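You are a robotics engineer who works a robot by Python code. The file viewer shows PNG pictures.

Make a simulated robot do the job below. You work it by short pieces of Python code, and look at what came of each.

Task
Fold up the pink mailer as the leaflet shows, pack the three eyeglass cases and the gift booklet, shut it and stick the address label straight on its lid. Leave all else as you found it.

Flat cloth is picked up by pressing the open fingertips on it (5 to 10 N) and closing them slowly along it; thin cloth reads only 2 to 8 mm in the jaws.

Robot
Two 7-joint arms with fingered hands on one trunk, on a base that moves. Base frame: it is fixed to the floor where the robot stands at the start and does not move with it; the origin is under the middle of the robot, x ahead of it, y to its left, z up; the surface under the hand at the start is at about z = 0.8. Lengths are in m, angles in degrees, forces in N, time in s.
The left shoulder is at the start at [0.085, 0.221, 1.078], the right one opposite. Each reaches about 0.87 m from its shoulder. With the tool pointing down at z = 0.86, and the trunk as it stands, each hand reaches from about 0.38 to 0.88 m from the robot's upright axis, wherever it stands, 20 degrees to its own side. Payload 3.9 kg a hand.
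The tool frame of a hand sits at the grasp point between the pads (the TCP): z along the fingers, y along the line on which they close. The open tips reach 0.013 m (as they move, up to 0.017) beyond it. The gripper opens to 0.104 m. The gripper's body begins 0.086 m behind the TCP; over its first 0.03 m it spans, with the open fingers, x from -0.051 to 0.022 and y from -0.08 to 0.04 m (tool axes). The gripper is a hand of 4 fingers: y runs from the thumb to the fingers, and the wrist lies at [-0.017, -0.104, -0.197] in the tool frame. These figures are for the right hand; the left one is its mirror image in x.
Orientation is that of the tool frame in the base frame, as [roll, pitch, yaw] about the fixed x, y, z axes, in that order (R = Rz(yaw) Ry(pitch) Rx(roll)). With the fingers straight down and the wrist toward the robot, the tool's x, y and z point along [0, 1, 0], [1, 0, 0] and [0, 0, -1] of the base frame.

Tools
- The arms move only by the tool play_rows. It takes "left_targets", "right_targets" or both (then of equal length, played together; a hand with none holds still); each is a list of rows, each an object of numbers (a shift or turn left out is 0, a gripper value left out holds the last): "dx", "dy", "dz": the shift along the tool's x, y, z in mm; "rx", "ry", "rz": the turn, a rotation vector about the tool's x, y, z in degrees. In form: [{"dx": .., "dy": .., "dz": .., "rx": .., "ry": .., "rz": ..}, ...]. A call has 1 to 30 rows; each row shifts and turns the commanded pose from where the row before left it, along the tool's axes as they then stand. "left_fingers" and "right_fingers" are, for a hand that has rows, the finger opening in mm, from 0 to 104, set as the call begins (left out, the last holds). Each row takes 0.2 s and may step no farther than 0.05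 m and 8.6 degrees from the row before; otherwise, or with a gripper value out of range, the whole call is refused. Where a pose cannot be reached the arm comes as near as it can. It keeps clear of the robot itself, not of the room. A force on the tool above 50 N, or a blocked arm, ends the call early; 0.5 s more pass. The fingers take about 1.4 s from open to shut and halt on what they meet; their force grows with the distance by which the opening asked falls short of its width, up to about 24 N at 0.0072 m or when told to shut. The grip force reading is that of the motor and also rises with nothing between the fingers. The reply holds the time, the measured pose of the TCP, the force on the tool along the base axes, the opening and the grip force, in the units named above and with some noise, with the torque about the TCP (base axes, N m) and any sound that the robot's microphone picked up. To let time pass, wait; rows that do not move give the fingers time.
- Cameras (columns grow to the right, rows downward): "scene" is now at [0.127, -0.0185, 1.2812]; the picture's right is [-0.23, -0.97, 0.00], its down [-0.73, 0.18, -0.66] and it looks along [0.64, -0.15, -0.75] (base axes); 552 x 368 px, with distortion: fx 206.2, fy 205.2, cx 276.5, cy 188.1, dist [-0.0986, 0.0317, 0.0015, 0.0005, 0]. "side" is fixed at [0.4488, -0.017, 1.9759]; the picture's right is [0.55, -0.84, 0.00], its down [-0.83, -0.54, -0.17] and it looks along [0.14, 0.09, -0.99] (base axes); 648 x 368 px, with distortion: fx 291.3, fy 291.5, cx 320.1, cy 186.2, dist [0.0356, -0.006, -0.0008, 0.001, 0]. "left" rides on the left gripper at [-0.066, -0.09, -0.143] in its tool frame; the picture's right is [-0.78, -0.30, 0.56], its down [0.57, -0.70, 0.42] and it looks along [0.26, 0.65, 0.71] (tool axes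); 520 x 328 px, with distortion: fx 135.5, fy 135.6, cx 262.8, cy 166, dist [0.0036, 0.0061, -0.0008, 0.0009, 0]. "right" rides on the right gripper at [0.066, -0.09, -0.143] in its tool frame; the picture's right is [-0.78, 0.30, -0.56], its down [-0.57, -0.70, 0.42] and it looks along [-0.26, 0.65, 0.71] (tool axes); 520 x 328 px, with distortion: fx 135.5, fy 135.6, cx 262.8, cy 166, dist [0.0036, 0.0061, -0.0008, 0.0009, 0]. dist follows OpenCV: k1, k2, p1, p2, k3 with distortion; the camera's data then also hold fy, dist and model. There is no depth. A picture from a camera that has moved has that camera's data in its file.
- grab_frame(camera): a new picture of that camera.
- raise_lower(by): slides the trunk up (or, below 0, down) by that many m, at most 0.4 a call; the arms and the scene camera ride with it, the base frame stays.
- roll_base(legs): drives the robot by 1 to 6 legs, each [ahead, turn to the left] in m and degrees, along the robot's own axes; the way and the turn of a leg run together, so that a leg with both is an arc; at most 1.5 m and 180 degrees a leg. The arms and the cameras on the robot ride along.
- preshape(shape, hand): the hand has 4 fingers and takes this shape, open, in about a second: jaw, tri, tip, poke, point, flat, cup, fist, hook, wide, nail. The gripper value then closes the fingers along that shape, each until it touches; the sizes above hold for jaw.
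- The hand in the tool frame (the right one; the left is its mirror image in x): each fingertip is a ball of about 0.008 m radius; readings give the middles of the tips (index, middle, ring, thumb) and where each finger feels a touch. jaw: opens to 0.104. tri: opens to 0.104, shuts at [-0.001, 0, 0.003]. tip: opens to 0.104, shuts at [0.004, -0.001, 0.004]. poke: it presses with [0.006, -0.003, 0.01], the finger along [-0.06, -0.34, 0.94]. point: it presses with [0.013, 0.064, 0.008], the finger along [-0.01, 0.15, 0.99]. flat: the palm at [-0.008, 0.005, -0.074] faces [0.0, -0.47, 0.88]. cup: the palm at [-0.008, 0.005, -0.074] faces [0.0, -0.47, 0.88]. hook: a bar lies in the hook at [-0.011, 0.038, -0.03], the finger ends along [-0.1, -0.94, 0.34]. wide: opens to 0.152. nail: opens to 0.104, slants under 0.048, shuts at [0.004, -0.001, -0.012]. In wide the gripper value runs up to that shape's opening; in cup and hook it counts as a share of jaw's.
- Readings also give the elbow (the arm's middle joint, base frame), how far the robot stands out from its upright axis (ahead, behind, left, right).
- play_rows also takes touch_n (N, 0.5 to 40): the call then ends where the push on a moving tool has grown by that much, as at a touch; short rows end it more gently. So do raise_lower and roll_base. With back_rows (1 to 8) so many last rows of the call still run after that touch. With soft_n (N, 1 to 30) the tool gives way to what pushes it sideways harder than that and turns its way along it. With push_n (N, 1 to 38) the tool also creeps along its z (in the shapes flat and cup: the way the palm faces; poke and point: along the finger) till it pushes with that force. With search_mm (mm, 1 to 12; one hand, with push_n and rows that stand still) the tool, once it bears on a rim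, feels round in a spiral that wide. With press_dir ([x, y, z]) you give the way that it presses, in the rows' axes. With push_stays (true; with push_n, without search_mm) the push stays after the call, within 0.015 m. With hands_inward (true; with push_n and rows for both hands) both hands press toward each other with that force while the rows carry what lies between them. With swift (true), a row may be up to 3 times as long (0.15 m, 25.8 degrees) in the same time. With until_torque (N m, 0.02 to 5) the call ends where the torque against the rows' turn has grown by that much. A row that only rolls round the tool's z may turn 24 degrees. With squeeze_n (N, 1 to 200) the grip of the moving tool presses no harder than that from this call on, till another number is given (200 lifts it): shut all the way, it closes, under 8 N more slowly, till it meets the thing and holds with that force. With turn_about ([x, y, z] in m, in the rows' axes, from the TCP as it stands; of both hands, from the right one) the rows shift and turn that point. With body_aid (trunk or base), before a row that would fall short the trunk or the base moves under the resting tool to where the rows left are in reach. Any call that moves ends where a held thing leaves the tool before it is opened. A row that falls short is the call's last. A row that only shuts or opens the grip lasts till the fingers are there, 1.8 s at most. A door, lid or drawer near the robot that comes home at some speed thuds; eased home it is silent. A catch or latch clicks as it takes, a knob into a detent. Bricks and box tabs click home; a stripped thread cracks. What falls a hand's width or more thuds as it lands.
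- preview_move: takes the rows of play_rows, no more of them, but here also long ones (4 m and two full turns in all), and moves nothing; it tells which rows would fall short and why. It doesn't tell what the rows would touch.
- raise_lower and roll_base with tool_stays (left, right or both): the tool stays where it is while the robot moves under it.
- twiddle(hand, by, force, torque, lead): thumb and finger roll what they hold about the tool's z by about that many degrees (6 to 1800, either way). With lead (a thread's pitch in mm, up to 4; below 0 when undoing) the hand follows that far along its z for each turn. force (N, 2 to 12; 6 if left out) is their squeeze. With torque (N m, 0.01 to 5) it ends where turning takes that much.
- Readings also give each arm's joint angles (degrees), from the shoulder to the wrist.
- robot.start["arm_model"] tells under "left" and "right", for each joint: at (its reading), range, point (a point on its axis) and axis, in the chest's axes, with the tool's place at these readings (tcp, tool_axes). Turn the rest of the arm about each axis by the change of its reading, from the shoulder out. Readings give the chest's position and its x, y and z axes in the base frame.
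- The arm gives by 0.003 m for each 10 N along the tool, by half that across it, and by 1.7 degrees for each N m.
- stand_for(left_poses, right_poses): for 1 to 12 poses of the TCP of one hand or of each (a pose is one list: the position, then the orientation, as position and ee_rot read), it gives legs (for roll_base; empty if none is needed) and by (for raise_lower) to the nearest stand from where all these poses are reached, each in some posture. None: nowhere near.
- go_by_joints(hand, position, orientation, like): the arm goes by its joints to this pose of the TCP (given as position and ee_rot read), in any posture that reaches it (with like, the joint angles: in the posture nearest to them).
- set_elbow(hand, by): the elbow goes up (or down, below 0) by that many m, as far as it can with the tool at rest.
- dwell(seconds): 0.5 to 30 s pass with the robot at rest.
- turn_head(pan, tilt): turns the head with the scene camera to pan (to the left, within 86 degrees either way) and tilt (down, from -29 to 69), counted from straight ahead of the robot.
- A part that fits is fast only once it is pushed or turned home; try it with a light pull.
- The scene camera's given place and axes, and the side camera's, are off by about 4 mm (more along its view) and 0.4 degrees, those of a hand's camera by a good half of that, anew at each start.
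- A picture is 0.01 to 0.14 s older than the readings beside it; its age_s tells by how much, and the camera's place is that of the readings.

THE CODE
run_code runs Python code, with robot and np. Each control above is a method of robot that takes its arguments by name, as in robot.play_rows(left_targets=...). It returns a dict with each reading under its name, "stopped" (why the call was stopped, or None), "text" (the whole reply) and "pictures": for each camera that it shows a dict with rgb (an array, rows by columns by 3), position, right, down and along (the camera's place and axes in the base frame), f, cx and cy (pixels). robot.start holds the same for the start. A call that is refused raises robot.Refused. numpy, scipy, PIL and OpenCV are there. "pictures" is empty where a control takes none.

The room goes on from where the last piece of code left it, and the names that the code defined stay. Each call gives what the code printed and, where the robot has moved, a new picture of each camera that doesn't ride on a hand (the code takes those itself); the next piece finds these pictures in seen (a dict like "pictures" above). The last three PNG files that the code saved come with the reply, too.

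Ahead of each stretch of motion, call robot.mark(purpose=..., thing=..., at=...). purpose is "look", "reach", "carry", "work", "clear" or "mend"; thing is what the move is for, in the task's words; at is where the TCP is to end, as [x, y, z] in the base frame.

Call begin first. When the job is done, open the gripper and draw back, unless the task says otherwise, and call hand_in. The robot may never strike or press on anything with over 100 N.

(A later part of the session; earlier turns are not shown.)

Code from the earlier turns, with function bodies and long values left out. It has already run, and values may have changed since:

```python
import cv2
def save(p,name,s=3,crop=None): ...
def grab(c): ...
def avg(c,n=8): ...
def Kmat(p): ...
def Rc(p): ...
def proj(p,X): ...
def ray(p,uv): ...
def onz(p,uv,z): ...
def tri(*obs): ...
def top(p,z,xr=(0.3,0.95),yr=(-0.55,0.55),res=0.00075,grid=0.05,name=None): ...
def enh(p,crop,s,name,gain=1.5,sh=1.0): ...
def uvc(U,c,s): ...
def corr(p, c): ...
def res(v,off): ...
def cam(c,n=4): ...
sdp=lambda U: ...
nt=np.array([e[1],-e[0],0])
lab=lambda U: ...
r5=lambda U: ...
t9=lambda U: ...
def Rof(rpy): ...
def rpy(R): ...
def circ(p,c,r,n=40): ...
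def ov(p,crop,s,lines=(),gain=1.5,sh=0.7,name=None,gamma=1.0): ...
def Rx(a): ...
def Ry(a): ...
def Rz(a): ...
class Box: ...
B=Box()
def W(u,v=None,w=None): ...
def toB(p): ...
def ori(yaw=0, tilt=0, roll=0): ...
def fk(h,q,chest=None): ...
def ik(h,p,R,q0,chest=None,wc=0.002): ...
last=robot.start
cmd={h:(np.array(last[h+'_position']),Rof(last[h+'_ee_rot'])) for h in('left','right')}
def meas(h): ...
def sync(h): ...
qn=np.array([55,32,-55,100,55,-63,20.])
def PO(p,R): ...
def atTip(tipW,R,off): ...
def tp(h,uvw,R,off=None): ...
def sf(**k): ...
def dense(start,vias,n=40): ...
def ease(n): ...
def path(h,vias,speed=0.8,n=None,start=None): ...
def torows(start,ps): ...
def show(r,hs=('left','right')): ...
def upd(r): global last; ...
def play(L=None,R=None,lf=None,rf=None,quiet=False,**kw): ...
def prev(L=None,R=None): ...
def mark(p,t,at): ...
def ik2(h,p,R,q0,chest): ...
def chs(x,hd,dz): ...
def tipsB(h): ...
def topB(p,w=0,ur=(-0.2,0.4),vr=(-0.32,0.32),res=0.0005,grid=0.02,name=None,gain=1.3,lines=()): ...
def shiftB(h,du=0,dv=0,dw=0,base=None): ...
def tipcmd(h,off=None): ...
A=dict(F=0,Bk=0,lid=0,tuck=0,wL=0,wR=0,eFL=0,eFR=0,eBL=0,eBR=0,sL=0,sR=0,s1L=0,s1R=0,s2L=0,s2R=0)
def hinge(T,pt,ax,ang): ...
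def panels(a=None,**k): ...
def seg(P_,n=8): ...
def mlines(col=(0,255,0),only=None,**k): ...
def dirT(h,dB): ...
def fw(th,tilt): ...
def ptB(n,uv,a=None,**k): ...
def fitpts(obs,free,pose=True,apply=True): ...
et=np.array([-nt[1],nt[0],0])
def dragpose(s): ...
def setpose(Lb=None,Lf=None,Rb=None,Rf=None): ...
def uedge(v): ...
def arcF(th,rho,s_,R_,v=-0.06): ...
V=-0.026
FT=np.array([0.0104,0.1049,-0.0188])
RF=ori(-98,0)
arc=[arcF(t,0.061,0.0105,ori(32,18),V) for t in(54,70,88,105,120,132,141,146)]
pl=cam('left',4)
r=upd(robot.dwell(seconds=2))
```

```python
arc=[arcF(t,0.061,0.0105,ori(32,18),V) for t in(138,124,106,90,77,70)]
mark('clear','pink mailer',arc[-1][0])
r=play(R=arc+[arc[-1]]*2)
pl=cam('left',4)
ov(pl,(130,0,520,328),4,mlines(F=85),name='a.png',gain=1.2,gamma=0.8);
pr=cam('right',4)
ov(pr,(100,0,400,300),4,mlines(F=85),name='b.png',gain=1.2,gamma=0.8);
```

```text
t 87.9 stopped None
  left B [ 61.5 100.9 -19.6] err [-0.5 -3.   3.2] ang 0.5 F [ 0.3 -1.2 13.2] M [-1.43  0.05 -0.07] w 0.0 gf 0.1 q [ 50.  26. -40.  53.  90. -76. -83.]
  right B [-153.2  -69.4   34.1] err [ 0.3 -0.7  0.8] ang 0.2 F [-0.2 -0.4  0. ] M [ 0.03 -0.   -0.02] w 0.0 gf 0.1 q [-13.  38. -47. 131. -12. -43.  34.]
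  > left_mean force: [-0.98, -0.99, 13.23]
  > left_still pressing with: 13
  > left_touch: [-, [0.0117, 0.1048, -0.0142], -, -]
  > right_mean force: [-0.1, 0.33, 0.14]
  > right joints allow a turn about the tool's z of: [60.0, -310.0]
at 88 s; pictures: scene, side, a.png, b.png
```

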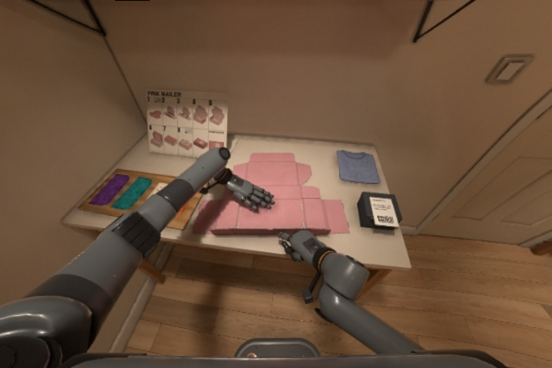

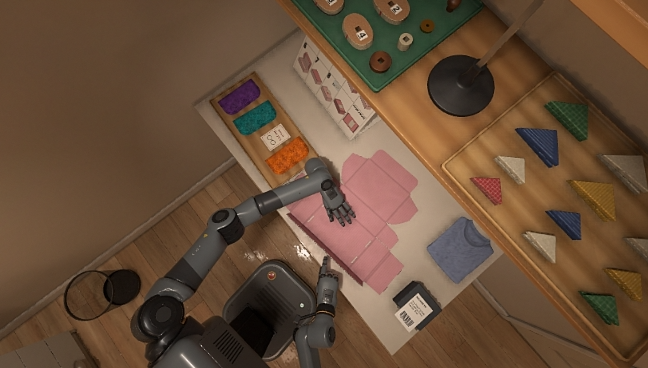

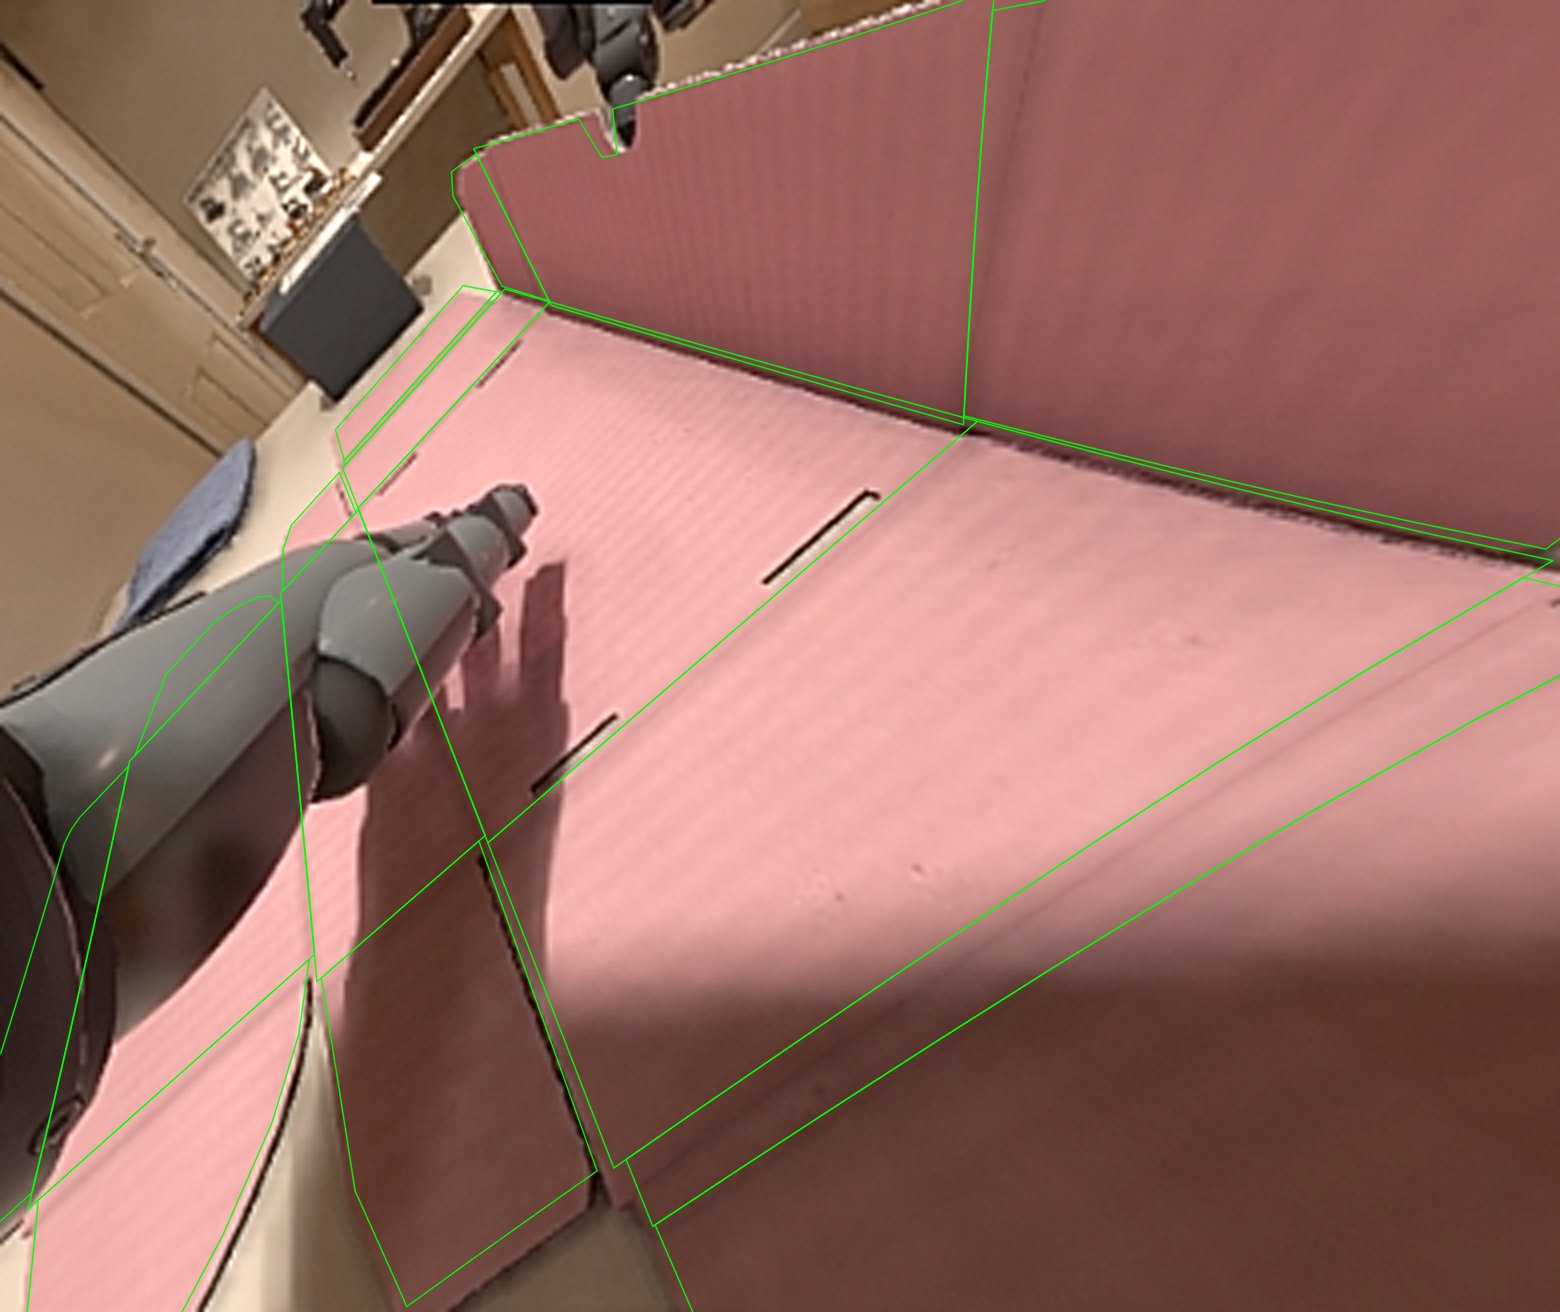

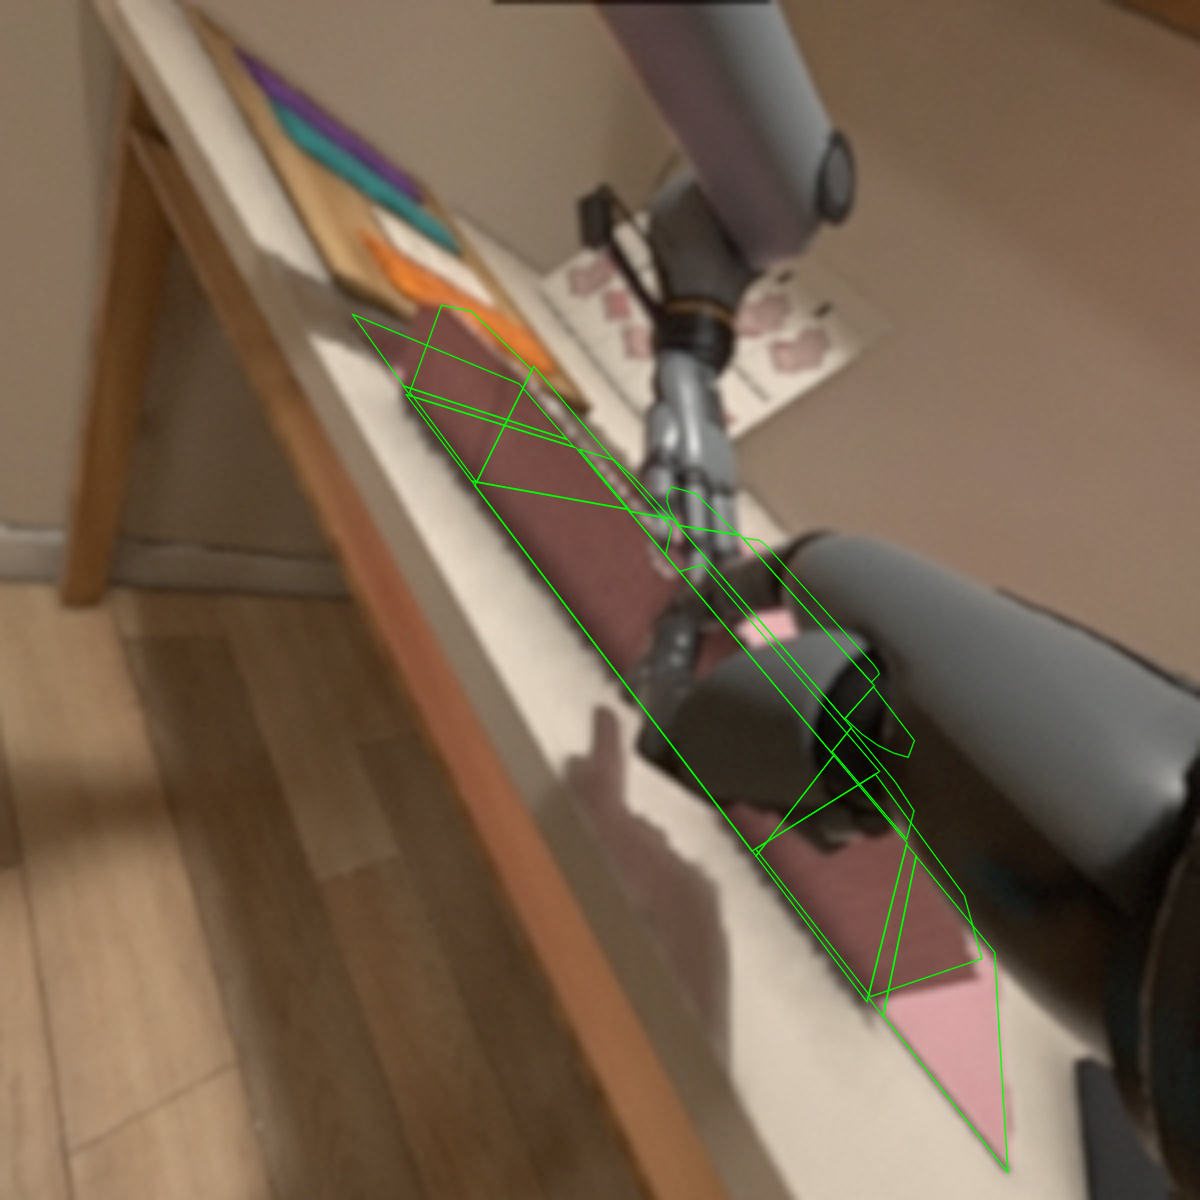

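```python
A['F']=81
topB(cam('left',4),ur=(-0.1,0.2),vr=(-0.2,0.24),res=0.0004,name='a.png')
def chs2(dx,dz,dy=0,dh=0):
    cR=np.array(last['chest axes']).T; return (np.array(last['chest position'])+cR@[dx,dy,dz],Rz(dh)@cR)
def chk(lst,ch):
    for nm,h,(p,R) in lst:
        q,e=ik2(h,p,R,qn,ch);pts=fk(h,q,ch)[2];print('  ',nm,h,np.round(q),round(e,3),'el',np.round((pts[3]-ch[0])@ch[1],2),'wr',np.round((pts[5]-ch[0])@ch[1],2))
lst=[('pinch','right',(W(-0.087,-0.05,0.044),ori(0,9))),('lift','right',(W(-0.075,-0.05,0.13),ori(0,-3,9))),('press','right',(W(0.0,0.0,0.012),ori(45,5))),
     ('wing','left',tp('left',(0.2,0.135,0.012),ori(-55,25))),('wing2','left',tp('left',(0.2,0.135,0.012),ori(-70,25))),('lid60','left',tp('left',(0.14,0.1,0.09),ori(-95,35))),('lid90','left',tp('left',(0.09,0.06,0.06),ori(-110,25)))]
for dx,dz in [(0.03,0),(0.07,0),(0.1,0),(0.07,0.06)]:
    print(dx,dz);chk(lst,chs2(dx,dz))
```

```text
0.03 0
   pinch right [ 16.  34. -66. 123. -17. -85.  76.] 0.0 el [ 0.16 -0.36 -0.24] wr [ 0.3  -0.04 -0.19]
   lift right [ 23.  35. -51. 133.  12. -94.  72.] 0.0 el [ 0.2  -0.36 -0.22] wr [ 0.36 -0.08 -0.08]
   press right [ 33.  37. -62. 106.  26. -49.  31.] 0.0 el [ 0.24 -0.36 -0.19] wr [ 0.45 -0.08 -0.21]
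   wing left [ 45.  35. -36.  43. 118. -49. -82.] 0.0 el [ 0.3   0.34 -0.15] wr [ 0.62  0.36 -0.29]
   wing2 left [ 55.  23.  -8.  21.  91. -68. -97.] 0.274 el [ 0.34  0.29 -0.12] wr [ 0.64  0.37 -0.28]
   lid60 left [  59.   22.   -3.   21.   90.  -91. -104.] 0.397 el [ 0.35  0.28 -0.1 ] wr [ 0.67  0.35 -0.23]
   lid90 left [  62.   18.  -18.   21.   91.  -95. -108.] 0.325 el [ 0.36  0.25 -0.09] wr [ 0.68  0.28 -0.22]
0.07 0
   pinch right [  9.  33. -67. 127. -24. -86.  75.] 0.0 el [ 0.13 -0.36 -0.25] wr [ 0.26 -0.04 -0.19]
   lift right [ 17.  34. -53. 139.   6. -97.  71.] 0.0 el [ 0.18 -0.36 -0.24] wr [ 0.32 -0.08 -0.08]
   press right [ 25.  37. -60. 113.  20. -53.  30.] 0.0 el [ 0.21 -0.36 -0.21] wr [ 0.41 -0.08 -0.21]
   wing left [ 29.  33. -19.  65.  96. -51. -70.] 0.0 el [ 0.24  0.36 -0.2 ] wr [ 0.58  0.36 -0.29]
   wing2 left [ 53.  24.  -7.  21.  92. -73. -98.] 0.039 el [ 0.33  0.29 -0.13] wr [ 0.63  0.38 -0.29]
   lid60 left [  58.   22.   -2.   21.   91.  -96. -104.] 0.158 el [ 0.35  0.28 -0.11] wr [ 0.66  0.36 -0.25]
   lid90 left [  61.   18.  -18.   21.   92.  -99. -108.] 0.079 el [ 0.35  0.25 -0.1 ] wr [ 0.68  0.29 -0.24]
0.1 0
   pinch right [  4.  33. -69. 129. -30. -87.  74.] 0.0 el [ 0.1  -0.36 -0.26] wr [ 0.23 -0.04 -0.19]
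   lift right [ 13.  33. -56. 143.   1. -99.  71.] 0.0 el [ 0.16 -0.36 -0.24] wr [ 0.29 -0.08 -0.08]
   press right [ 19.  36. -59. 117.  15. -55.  30.] 0.0 el [ 0.18 -0.37 -0.23] wr [ 0.38 -0.08 -0.21]
   wing left [ 21.  32. -13.  75.  88. -54. -66.] 0.0 el [ 0.21  0.36 -0.22] wr [ 0.55  0.36 -0.29]
   wing2 left [ 40.  36. -28.  48. 112. -65. -88.] 0.0 el [ 0.28  0.35 -0.16] wr [ 0.61  0.38 -0.29]
   lid60 left [  54.   30.  -28.   29.  118.  -94. -102.] 0.001 el [ 0.33  0.31 -0.12] wr [ 0.65  0.36 -0.26]
   lid90 left [  56.   33.  -49.   43.  125.  -90. -102.] 0.001 el [ 0.33  0.32 -0.11] wr [ 0.66  0.29 -0.24]
0.07 0.06
   pinch right [  7.  33. -69. 118. -27. -78.  80.] 0.0 el [ 0.12 -0.36 -0.25] wr [ 0.26 -0.04 -0.25]
   lift right [ 10.  33. -55. 132.  -1. -87.  70.] 0.0 el [ 0.14 -0.36 -0.25] wr [ 0.32 -0.08 -0.14]
   press right [ 26.  36. -66. 103.  15. -43.  35.] 0.0 el [ 0.21 -0.36 -0.22] wr [ 0.41 -0.08 -0.27]
   wing left [ 38.  33. -34.  44. 120. -47. -89.] 0.0 el [ 0.28  0.34 -0.17] wr [ 0.58  0.36 -0.35]
   wing2 left [  49.   21.   -6.   21.   90.  -67. -103.] 0.245 el [ 0.32  0.29 -0.15] wr [ 0.61  0.37 -0.34]
   lid60 left [  54.   21.   -4.   21.   90.  -91. -109.] 0.332 el [ 0.34  0.28 -0.13] wr [ 0.64  0.35 -0.29]
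   lid90 left [  57.   17.  -20.   21.   91.  -93. -113.] 0.249 el [ 0.34  0.25 -0.12] wr [ 0.66  0.28 -0.29]
at 88 s; pictures: a.png
```

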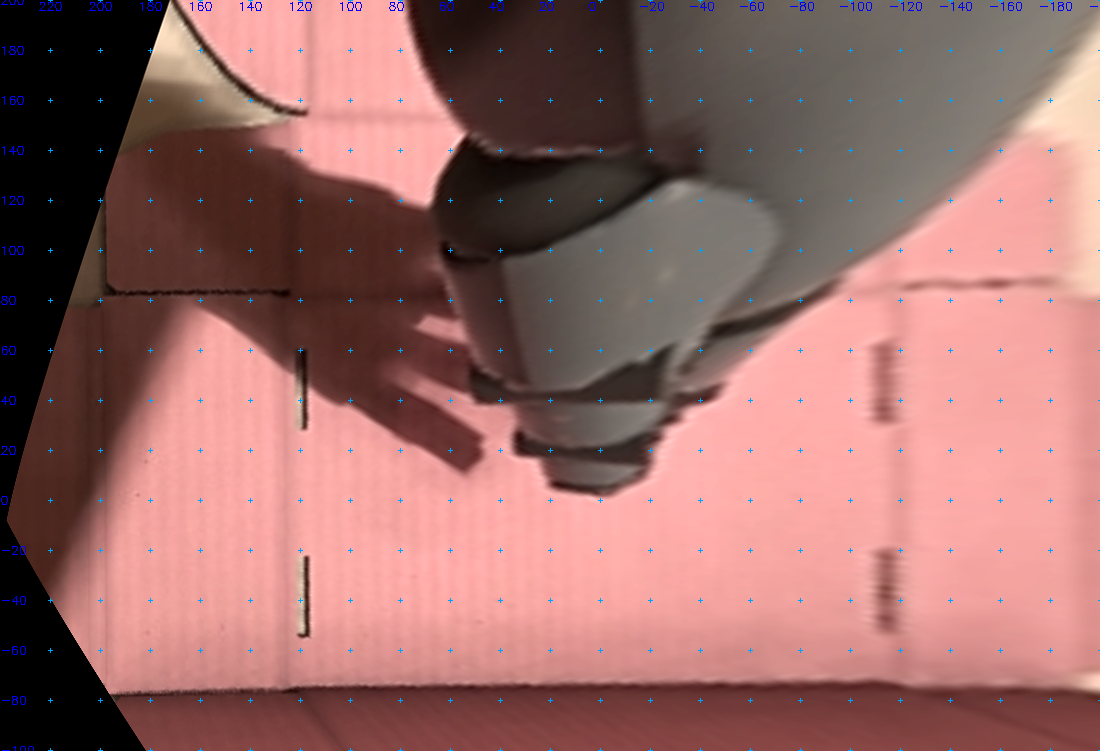

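```python
setpose((44.5,120),(-38,118.5),(47,-113.5),(-36,-114.5))
lst=[('pinch','right',(W(-0.087,-0.05,0.044),ori(0,2))),('lift','right',(W(-0.08,-0.05,0.11),ori(0,-6,11))),('press','right',(W(0.0,0.0,0.012),ori(35,5))),
     ('wing','left',tp('left',(0.215,0.125,0.012),ori(-72,22))),('lid45','left',tp('left',(0.17,0.105,0.07),ori(-80,20))),('lid90','left',tp('left',(0.09,0.08,0.065),ori(-100,15))),('lid135','left',tp('left',(0.043,0.06,0.05),ori(-100,15)))]
for dx,dz,dh in [(0.1,0,0),(0.07,0,-12),(0.09,0,-12),(0.07,-0.03,-15),(0.09,-0.03,-15)]:
    print(dx,dz,dh);chk(lst,chs2(dx,dz,0,dh))
```

```text
shift [4.375 2.625] 0.5881424498581724 now [ 0.516  -0.0684  0.803 ] -9.80131285202295 n 0.5126056672158604 t 0.09023193950496781
0.1 0 0
   pinch right [ 10.  33. -68. 130. -17. -91.  73.] 0.0 el [ 0.13 -0.36 -0.25] wr [ 0.26 -0.04 -0.17]
   lift right [ 10.  33. -54. 141.   4. -95.  69.] 0.0 el [ 0.14 -0.36 -0.25] wr [ 0.3  -0.08 -0.1 ]
   press right [ 21.  35. -62. 116.   7. -59.  43.] 0.0 el [ 0.19 -0.36 -0.23] wr [ 0.37 -0.06 -0.21]
   wing left [ 50.  33. -36.  34. 117. -67. -92.] 0.001 el [ 0.32  0.33 -0.13] wr [ 0.63  0.37 -0.28]
   lid45 left [ 38.  37. -22.  65. 100. -74. -75.] 0.0 el [ 0.27  0.37 -0.16] wr [ 0.62  0.35 -0.21]
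   lid90 left [ 42.  43. -37.  72. 109. -80. -82.] 0.0 el [ 0.28  0.38 -0.14] wr [ 0.62  0.3  -0.2 ]
   lid135 left [ 33.  47. -36.  87. 107. -75. -77.] 0.0 el [ 0.24  0.4  -0.15] wr [ 0.57  0.28 -0.21]
0.07 0 -12
   pinch right [ 45.  33. -87. 123.   5. -86.  90.] 0.0 el [ 0.29 -0.33 -0.17] wr [ 0.3   0.02 -0.17]
   lift right [ 48.  41. -75. 131.  25. -81.  89.] 0.0 el [ 0.29 -0.36 -0.14] wr [ 0.34 -0.01 -0.1 ]
   press right [ 51.  30. -85. 103.  18. -48.  57.] 0.0 el [ 0.31 -0.31 -0.15] wr [ 0.4   0.02 -0.21]
   wing left [ 36.  36.  -2.  42.  93. -74. -88.] 0.0 el [ 0.27  0.37 -0.17] wr [ 0.57  0.5  -0.28]
   lid45 left [ 27.  46. -10.  68. 102. -75. -76.] 0.0 el [ 0.22  0.41 -0.16] wr [ 0.57  0.48 -0.21]
   lid90 left [ 30.  53. -25.  75. 110. -80. -82.] 0.0 el [ 0.22  0.43 -0.14] wr [ 0.57  0.43 -0.2 ]
   lid135 left [ 20.  55. -22.  89. 108. -75. -78.] 0.0 el [ 0.18  0.44 -0.15] wr [ 0.53  0.4  -0.21]
0.09 0 -12
   pinch right [ 41.  33. -87. 125.   2. -89.  90.] 0.0 el [ 0.27 -0.33 -0.18] wr [ 0.28  0.01 -0.17]
   lift right [ 41.  39. -72. 134.  21. -85.  86.] 0.0 el [ 0.27 -0.36 -0.16] wr [ 0.32 -0.02 -0.1 ]
   press right [ 49.  31. -85. 107.  15. -50.  59.] 0.0 el [ 0.31 -0.32 -0.16] wr [ 0.39  0.02 -0.21]
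   wing left [ 28.  38.  -3.  54.  95. -72. -83.] 0.0 el [ 0.23  0.38 -0.18] wr [ 0.55  0.5  -0.28]
   lid45 left [ 22.  47.  -9.  75. 102. -74. -73.] 0.0 el [ 0.2   0.42 -0.17] wr [ 0.55  0.48 -0.21]
   lid90 left [ 25.  55. -23.  82. 111. -79. -80.] 0.0 el [ 0.2   0.44 -0.14] wr [ 0.55  0.43 -0.2 ]
   lid135 left [ 16.  56. -20.  94. 108. -74. -76.] 0.0 el [ 0.17  0.45 -0.15] wr [ 0.51  0.4  -0.21]
0.07 -0.03 -15
   pinch right [ 50.  32. -87. 125.  11. -88.  90.] 0.0 el [ 0.31 -0.32 -0.15] wr [ 0.29  0.03 -0.14]
   lift right [ 63.  42. -81. 133.  35. -77.  95.] 0.0 el [ 0.33 -0.35 -0.08] wr [ 0.34  0.   -0.07]
   press right [ 55.  28. -84. 105.  23. -50.  55.] 0.0 el [ 0.33 -0.29 -0.14] wr [ 0.4   0.04 -0.18]
   wing left [ 27.  42.  -1.  56.  96. -73. -80.] 0.0 el [ 0.23  0.4  -0.17] wr [ 0.55  0.53 -0.25]
   lid45 left [ 22.  51.  -6.  75. 104. -75. -71.] 0.0 el [ 0.19  0.44 -0.16] wr [ 0.54  0.51 -0.18]
   lid90 left [ 25.  59. -19.  82. 113. -81. -79.] 0.0 el [ 0.2   0.45 -0.13] wr [ 0.55  0.46 -0.17]
   lid135 left [ 15.  59. -15.  95. 110. -76. -74.] 0.0 el [ 0.16  0.46 -0.14] wr [ 0.51  0.43 -0.18]
0.09 -0.03 -15
   pinch right [ 48.  32. -87. 128.   8. -91.  90.] 0.0 el [ 0.3  -0.32 -0.16] wr [ 0.27  0.03 -0.14]
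   lift right [ 60.  42. -80. 136.  32. -80.  96.] 0.0 el [ 0.33 -0.35 -0.09] wr [ 0.32 -0.   -0.07]
   press right [ 54.  30. -85. 109.  20. -52.  57.] 0.0 el [ 0.32 -0.3  -0.14] wr [ 0.38  0.04 -0.18]
   wing left [ 21.  43.  -0.  65.  97. -72. -77.] 0.0 el [ 0.2   0.41 -0.18] wr [ 0.53  0.53 -0.25]
   lid45 left [ 17.  52.  -4.  81. 104. -74. -69.] 0.0 el [ 0.17  0.44 -0.16] wr [ 0.52  0.5  -0.18]
   lid90 left [ 20.  60. -16.  88. 113. -79. -77.] 0.0 el [ 0.18  0.46 -0.13] wr [ 0.53  0.46 -0.17]
   lid135 left [ 10.  60. -13. 100. 110. -74. -73.] 0.0 el [ 0.14  0.47 -0.14] wr [ 0.49  0.43 -0.18]
at 88 s; pictures: none, as the robot has not moved
```

```python
def oriF(h,F,D):
    # point shape: finger direction F and its back side D, in box axes
    F=np.array(F,float);F/=np.linalg.norm(F);D=np.array(D,float);D-=F*(D@F);D/=np.linalg.norm(D)
    f=np.array([0,0.15,0.9887]);d=np.array([0,0.9887,-0.15])
    return Rz(B.yaw)@np.array([np.cross(D,F),D,F]).T@np.array([np.cross(d,f),d,f])
def Rb(M): return Rz(B.yaw)@M@Rz(-B.yaw)
def forkL(phi,s=12):
    a=np.radians(s); return Rb(Ry(-phi))@oriF('left',(0,-np.cos(a),-np.sin(a)),(0,np.sin(a),-np.cos(a)))
DX=0.11
ch=chs2(DX,0)
lst=[('pinch','right',(W(-0.087,-0.05,0.044),ori(0,2))),('hover','right',(W(-0.09,-0.05,0.097),ori(0,0)))]+[('f%d'%ph,'left',tp('left',(0.079+0.155*np.cos(np.radians(th)),v,0.155*np.sin(np.radians(th))),forkL(ph))) for ph,th,v in[(15,12,0.2),(15,12,0.135),(50,40,0.135),(85,75,0.135),(105,105,0.135)]]
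qn=np.array([40,40,-40,90,80,-60,30.])
chk(lst,ch)
sync('left');sync('right')
fwd=np.array(last['chest axes'])[0]*DX
eL=tp('left',(0.235,0.215,0.05),forkL(15));eL=(eL[0]-fwd,eL[1])
mid=(W(0.08,0.19,0.13),forkL(105,35))
Lp=path('left',[shiftB('left',0,0,0.045),(W(0.07,0.14,0.09),cmd['left'][1]),mid,eL],speed=0.95)
print(len(Lp));prev(L=Lp[:30]);
```

```text
pinch right [  8.  33. -68. 131. -19. -92.  73.] 0.0 el [ 0.12 -0.36 -0.25] wr [ 0.25 -0.04 -0.17]
   hover right [  16.   33.  -68.  139.  -10. -103.   74.] 0.0 el [ 0.16 -0.35 -0.24] wr [ 0.26 -0.04 -0.12]
   f15 left [ 37.  43. -24.  64. 101. -74.  84.] 0.0 el [ 0.26  0.39 -0.15] wr [ 0.61  0.41 -0.21]
   f15 left [ 36.  41. -27.  72.  97. -69.  91.] 0.0 el [ 0.26  0.38 -0.16] wr [ 0.61  0.34 -0.21]
   f50 left [  9.  37. -10. 102.  85. -53.  72.] 0.0 el [ 0.14  0.39 -0.23] wr [ 0.49  0.34 -0.22]
   f85 left [-11.  28.   0. 114. 102. -44.  23.] 0.0 el [ 0.04  0.36 -0.25] wr [ 0.39  0.34 -0.28]
   f105 left [-21.  28.   2. 111. 131. -50. -21.] 0.0 el [-0.01  0.36 -0.25] wr [ 0.33  0.34 -0.34]
36
every row is in reach
left fingertips at the last pose, as now bent (base frame): [[0.722, 0.15, 0.877], [0.711, 0.146, 0.849], [0.687, 0.151, 0.833], [0.705, 0.165, 0.924]]
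at 88 s; pictures: scene, side
```

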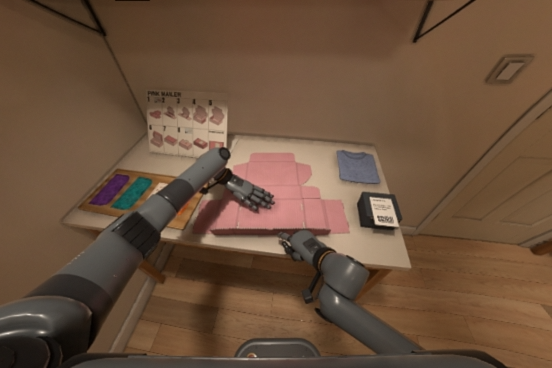

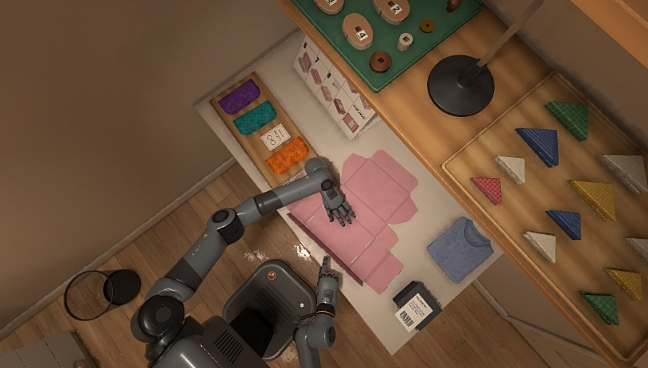

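```python
def chain(pts,rs,n=3):
    o=[]
    for a,b,ra,rb in zip(pts[:-1],pts[1:],rs[:-1],rs[1:]):
        for t in np.linspace(0,1,n,endpoint=False): o.append(np.r_[np.array(a)*(1-t)+np.array(b)*t,ra*(1-t)+rb*t])
    return o+[np.r_[pts[-1],rs[-1]]]
MCP=[np.array(q) for q in[(0.011,0.028,-0.078),(-0.011,0.03,-0.078),(-0.034,0.028,-0.079)]];CMC=np.array([0.008,-0.025,-0.088])
def bul(a,b,L,sg):
    a=np.array(a);b=np.array(b);d=np.linalg.norm(b-a);e=(b-a)/d;n=np.array([0,e[2],-e[1]])*sg;hh=np.sqrt(max(L*L-d*d,0))*0.43
    return [a,a+(b-a)*0.47+n*hh,a+(b-a)*0.8+n*hh*0.7,b]
def hand(shape,o=0.104,h='right'):
    S={}
    S['wrist']=[(-0.017,-0.104,-0.197,0.048),(-0.017,-0.071,-0.153,0.036),(-0.015,-0.05,-0.125,0.03)]
    S['palm']=[(x,y,z,0.015) for x in(-0.035,-0.013,0.008) for y,z in((-0.03,-0.108),(-0.005,-0.096),(0.018,-0.084))]
    S['cam']=[(0.07,-0.098,-0.152,0.02),(0.04,-0.08,-0.15,0.01)]
    fr=[0.011,0.0095,0.0085,0.0075]
    if shape=='jaw':
        y=o/2+0.008;k=o/0.104
        T=[(0.007+0.005*k,y,0.004),(-0.011,y,0.004),(-0.03-0.005*k,y,0.0)];th=(0,-y,0.002)
        F=[bul(m,t,L,1) for m,t,L in zip(MCP,T,(0.088,0.095,0.089))];TH=bul(CMC,th,0.1,-1)
    elif shape=='flat':
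        F=[bul(m,t,0,1) for m,t in zip(MCP,[(0.016,0.0924,-0.02),(-0.0104,0.105,-0.019),(-0.039,0.0975,-0.023)])];TH=bul(CMC,(0.0426,0.055,-0.047),0.1,-1)
    elif shape=='point':
        F=[bul(MCP[0],(0.013,0.0628,0),0.087,1)]+[[m,(m[0],0.026,-0.031),(m[0],0.0,-0.034),t] for m,t in zip(MCP[1:],[(-0.011,-0.008,-0.056),(-0.03,-0.01,-0.061)])]
        TH=[CMC,(0.014,-0.02,-0.04),(0.019,0.008,-0.022),(0.0194,0.0303,-0.0264)]
    for n,f in zip(('index','middle','ring'),F): S[n]=chain(f,fr)
    S['thumb']=chain(TH,[0.016,0.013,0.0098,0.008])
    S={k:np.array(v,float) for k,v in S.items()}
    if h=='left':
        for v in S.values(): v[:,0]*=-1
    return S
def hlines(p,h,shape,o=0.104,pose=None):
    T,R=pose or meas(h);return [(circ(p,T+R@s[:3],s[3],16),(255,255,0)) for v in hand(shape,o,h).values() for s in v]
from matplotlib.path import Path as MPath
```

```text
Traceback (most recent call last):
  File "code49", line 34, in <module>
    from matplotlib.path import Path as MPath
ModuleNotFoundError: No module named 'matplotlib'
at 88 s; pictures: none, as the robot has not moved
```

```python
def polydist(X,poly,T):
    # X in box metres; distance to a panel
    Ti=np.linalg.inv(T);L=(X*1000)@Ti[:3,:3].T+Ti[:3,3];Q=((poly*1000)@Ti[:3,:3].T+Ti[:3,3])[:,:2]
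    d=np.array([cv2.pointPolygonTest(Q[:-1].astype(np.float32),(float(a),float(b)),True) for a,b in L[:,:2]])
    return (np.hypot(np.maximum(-d,0),L[:,2]+1)-1)/1000
def boxdist(Xw,n0,n1,t0,t1,z0,z1):
    q=np.stack([Xw@nt,Xw@et,Xw[:,2]],1);return np.linalg.norm(np.maximum(0,np.maximum([n0,t0,z0]-q,q-[n1,t1,z1])),axis=1)
ENV={'table':(0.374,1.02,-0.38,0.89,0.77,0.8005),'disp':(0.5,0.615,-0.35,-0.23,0.8,0.883),'label':(0.468,0.6,-0.33,-0.25,0.872,0.884),'tray':(0.405,0.66,0.372,0.85,0.8,0.83),'shirt':(0.68,0.91,-0.38,-0.18,0.8,0.83),'leaf':(0.785,0.9,0.34,0.72,0.8,1.05),'shelf':(0.685,1.02,-0.8,0.9,1.37,1.42)}
def clear(h,poses,shape,o=0.104,angs=None,lim=0.008,skip=(),Tb=None,other=None):
    S=hand(shape,o,h);res={}
    for i,(T,R) in enumerate(poses):
        a=angs[i] if isinstance(angs,list) else angs
        Pn=panels({**A,**(a or {})})
        for n,v in S.items():
            Xw=T+v[:,:3]@R.T;Xb=toB(Xw)
            if Tb is not None: Xb=(Xb-Tb[1])@Tb[0]
            ds={k:(boxdist(Xw,*e)-v[:,3]).min() for k,e in ENV.items()}
            for k,(poly,Tm) in Pn.items():
                if k not in skip: ds[k]=(polydist(Xb,poly,Tm)-v[:,3]).min()
            if other:
                O=np.vstack(list(hand(other[1],other[2],other[0]).values()));op=other[3][i] if isinstance(other[3],list) else other[3];Ow=op[0]+O[:,:3]@op[1].T
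                ds['hand']=(np.linalg.norm(Xw[:,None]-Ow[None],axis=2)-v[:,3][:,None]-O[:,3][None]).min()-0.015
            for k,d in ds.items():
                if d<lim: res.setdefault((n,k),[]).append((i,int(round(d*1000))))
    for k,v in res.items(): print('   ',h,k,v if len(v)<9 else (v[0],'..',min(v,key=lambda q:q[1]),'..',v[-1]))
    if not res: print('   ',h,'clear')
ps_=cam('scene',6);pl=cam('left',4);pr=cam('right',4)
ov(ps_,(190,140,400,300),7,hlines(ps_,'right','point')+hlines(ps_,'left','flat'),name='a.png',gain=1.5,gamma=0.8)
ov(pr,(180,20,400,260),5,hlines(pr,'right','point')+hlines(pr,'left','flat'),name='b.png',gain=1.5,gamma=0.7);
```

```text
at 88 s; pictures: a.png, b.png
```

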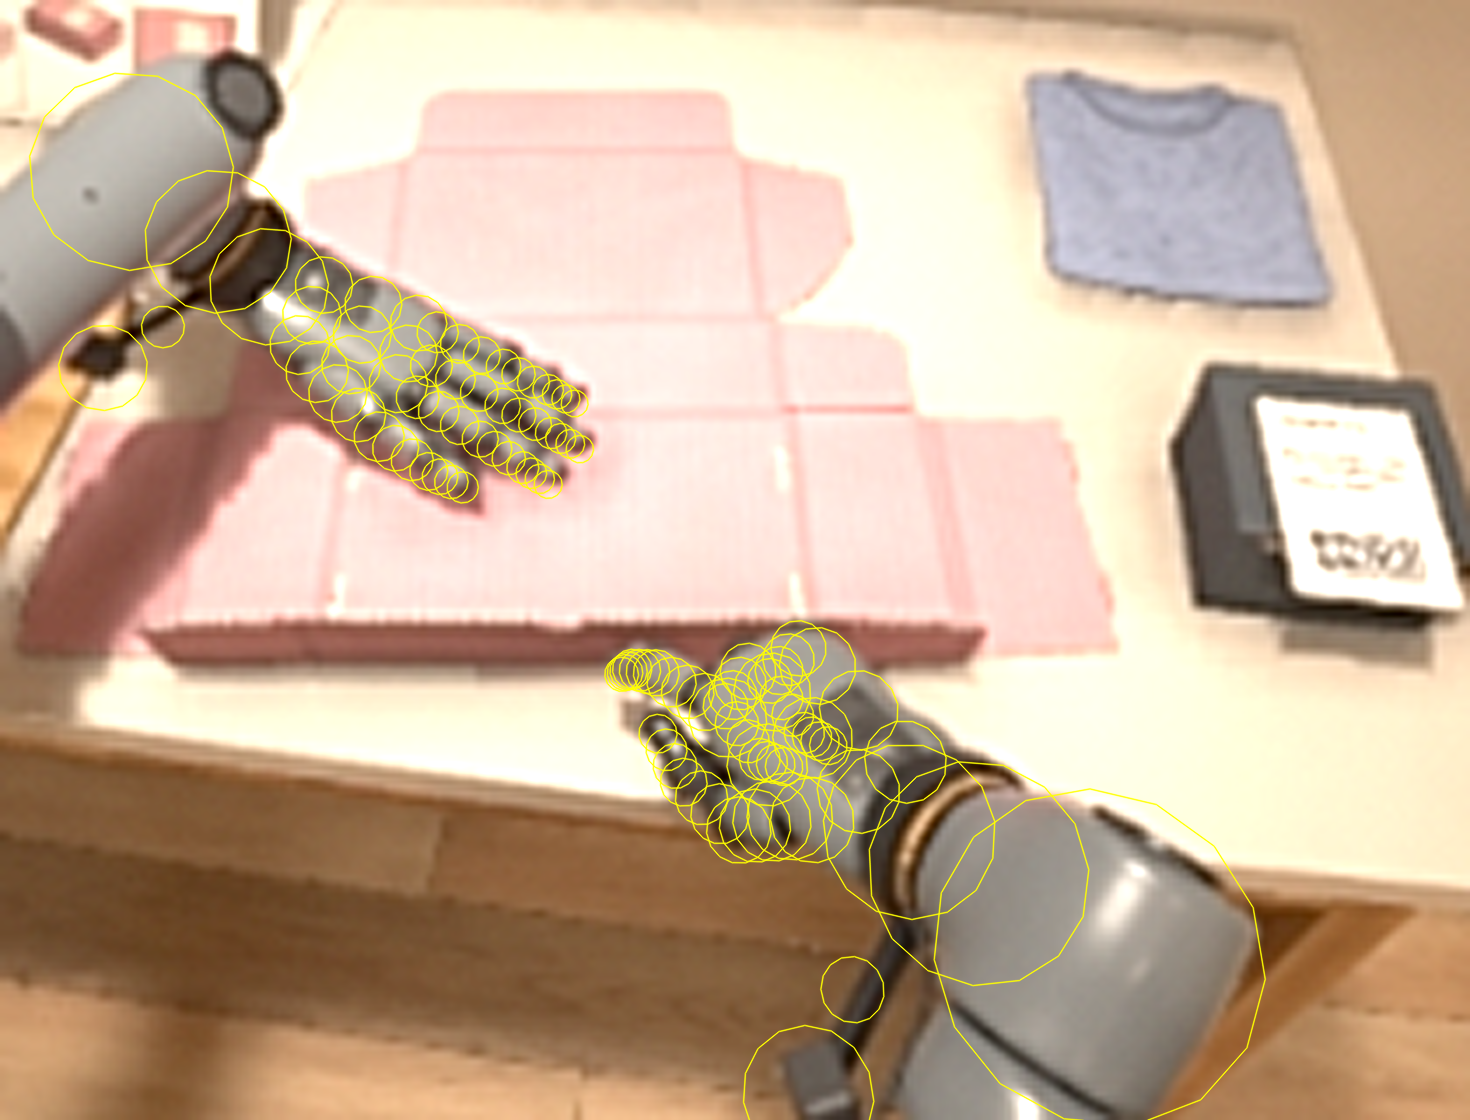

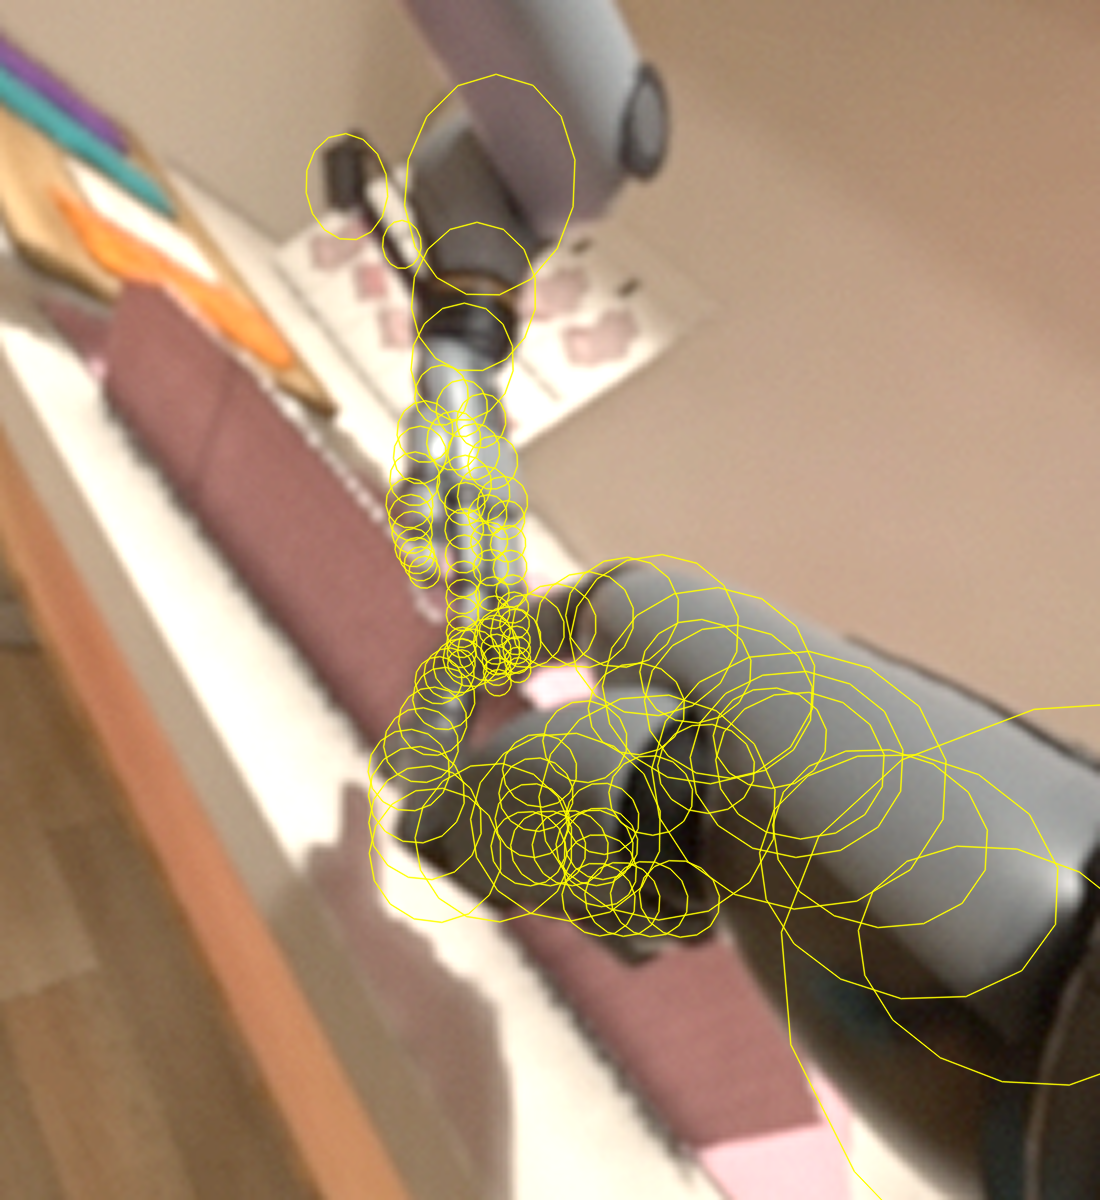

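```python
sync('left');sync('right')
hov=(W(-0.088,-0.05,0.1)-fwd,ori(0,1))
Rp=path('right',[tp('right',(-0.135,-0.035,0.085),ori(25,12)),hov],speed=0.8)
Lp=path('left',[shiftB('left',0,0.002,0.045),shiftB('left',0,0.04,0.085)],n=len(Rp))
clear('right',Rp,'point');clear('right',[hov],'jaw')
mark('reach','pink mailer',W(-0.087,-0.05,0.044))
r=play(L=Lp,R=Rp);sync('left')
r=upd(robot.preshape(shape='jaw',hand='right'));r=upd(robot.preshape(shape='point',hand='left'))
r=upd(robot.roll_base(legs=[[DX,0]]));sync('left');sync('right');show(r);print(last['robot x, y, heading'],last['chest position'])
ps_=cam('side',4);pr=cam('right',4)
topB(ps_,name='a.png')
ov(pr,(0,0,520,328),3,mlines(),name='b.png',gain=1.2,gamma=0.8);
```

```text
right clear
    right clear
t 90.3 stopped None
  left B [ 59.8 137.9  58.6] err [ 1.7  0.2 -6.8] ang 2.8 F [-0.1 -0.2  0.1] M [-0.01 -0.    0.  ] w 0.0 gf 0.1 q [ 49.  36. -36.  68.  90. -84. -73.]
  right B [-198.8  -51.9   99.7] err [-0.8 -1.4 -0.1] ang 0.2 F [ 0.2  0.2 -0.1] M [0.   0.04 0.  ] w 0.0 gf 0.1 q [ -8.  13. -57. 134. -30. -96.  46.]
  > left joints allow a turn about the tool's z of: [40.0, -230.0]
  > right joints allow a turn about the tool's z of: [40.0, -290.0]
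t 94.0 stopped None
  left B [169.  137.8  58.9] err [0. 0. 0.] ang 0.0 F [ 0.1 -0.8 -0.5] M [ 0.   -0.01  0.01] w 0.096 gf 0.0 q [ 49.  36. -36.  68.  90. -84. -73.]
  right B [-87.3 -50.9 100.2] err [0. 0. 0.] ang 0.0 F [-0.3  0.1  0. ] M [-0.01 -0.04 -0.01] w 0.1041 gf 0.0 q [ -8.  13. -57. 134. -30. -96.  46.]
[0.0707, -0.0191, -9.6] [0.0711, -0.015, 1.2133]
at 94 s; pictures: scene, side, a.png, b.png
```

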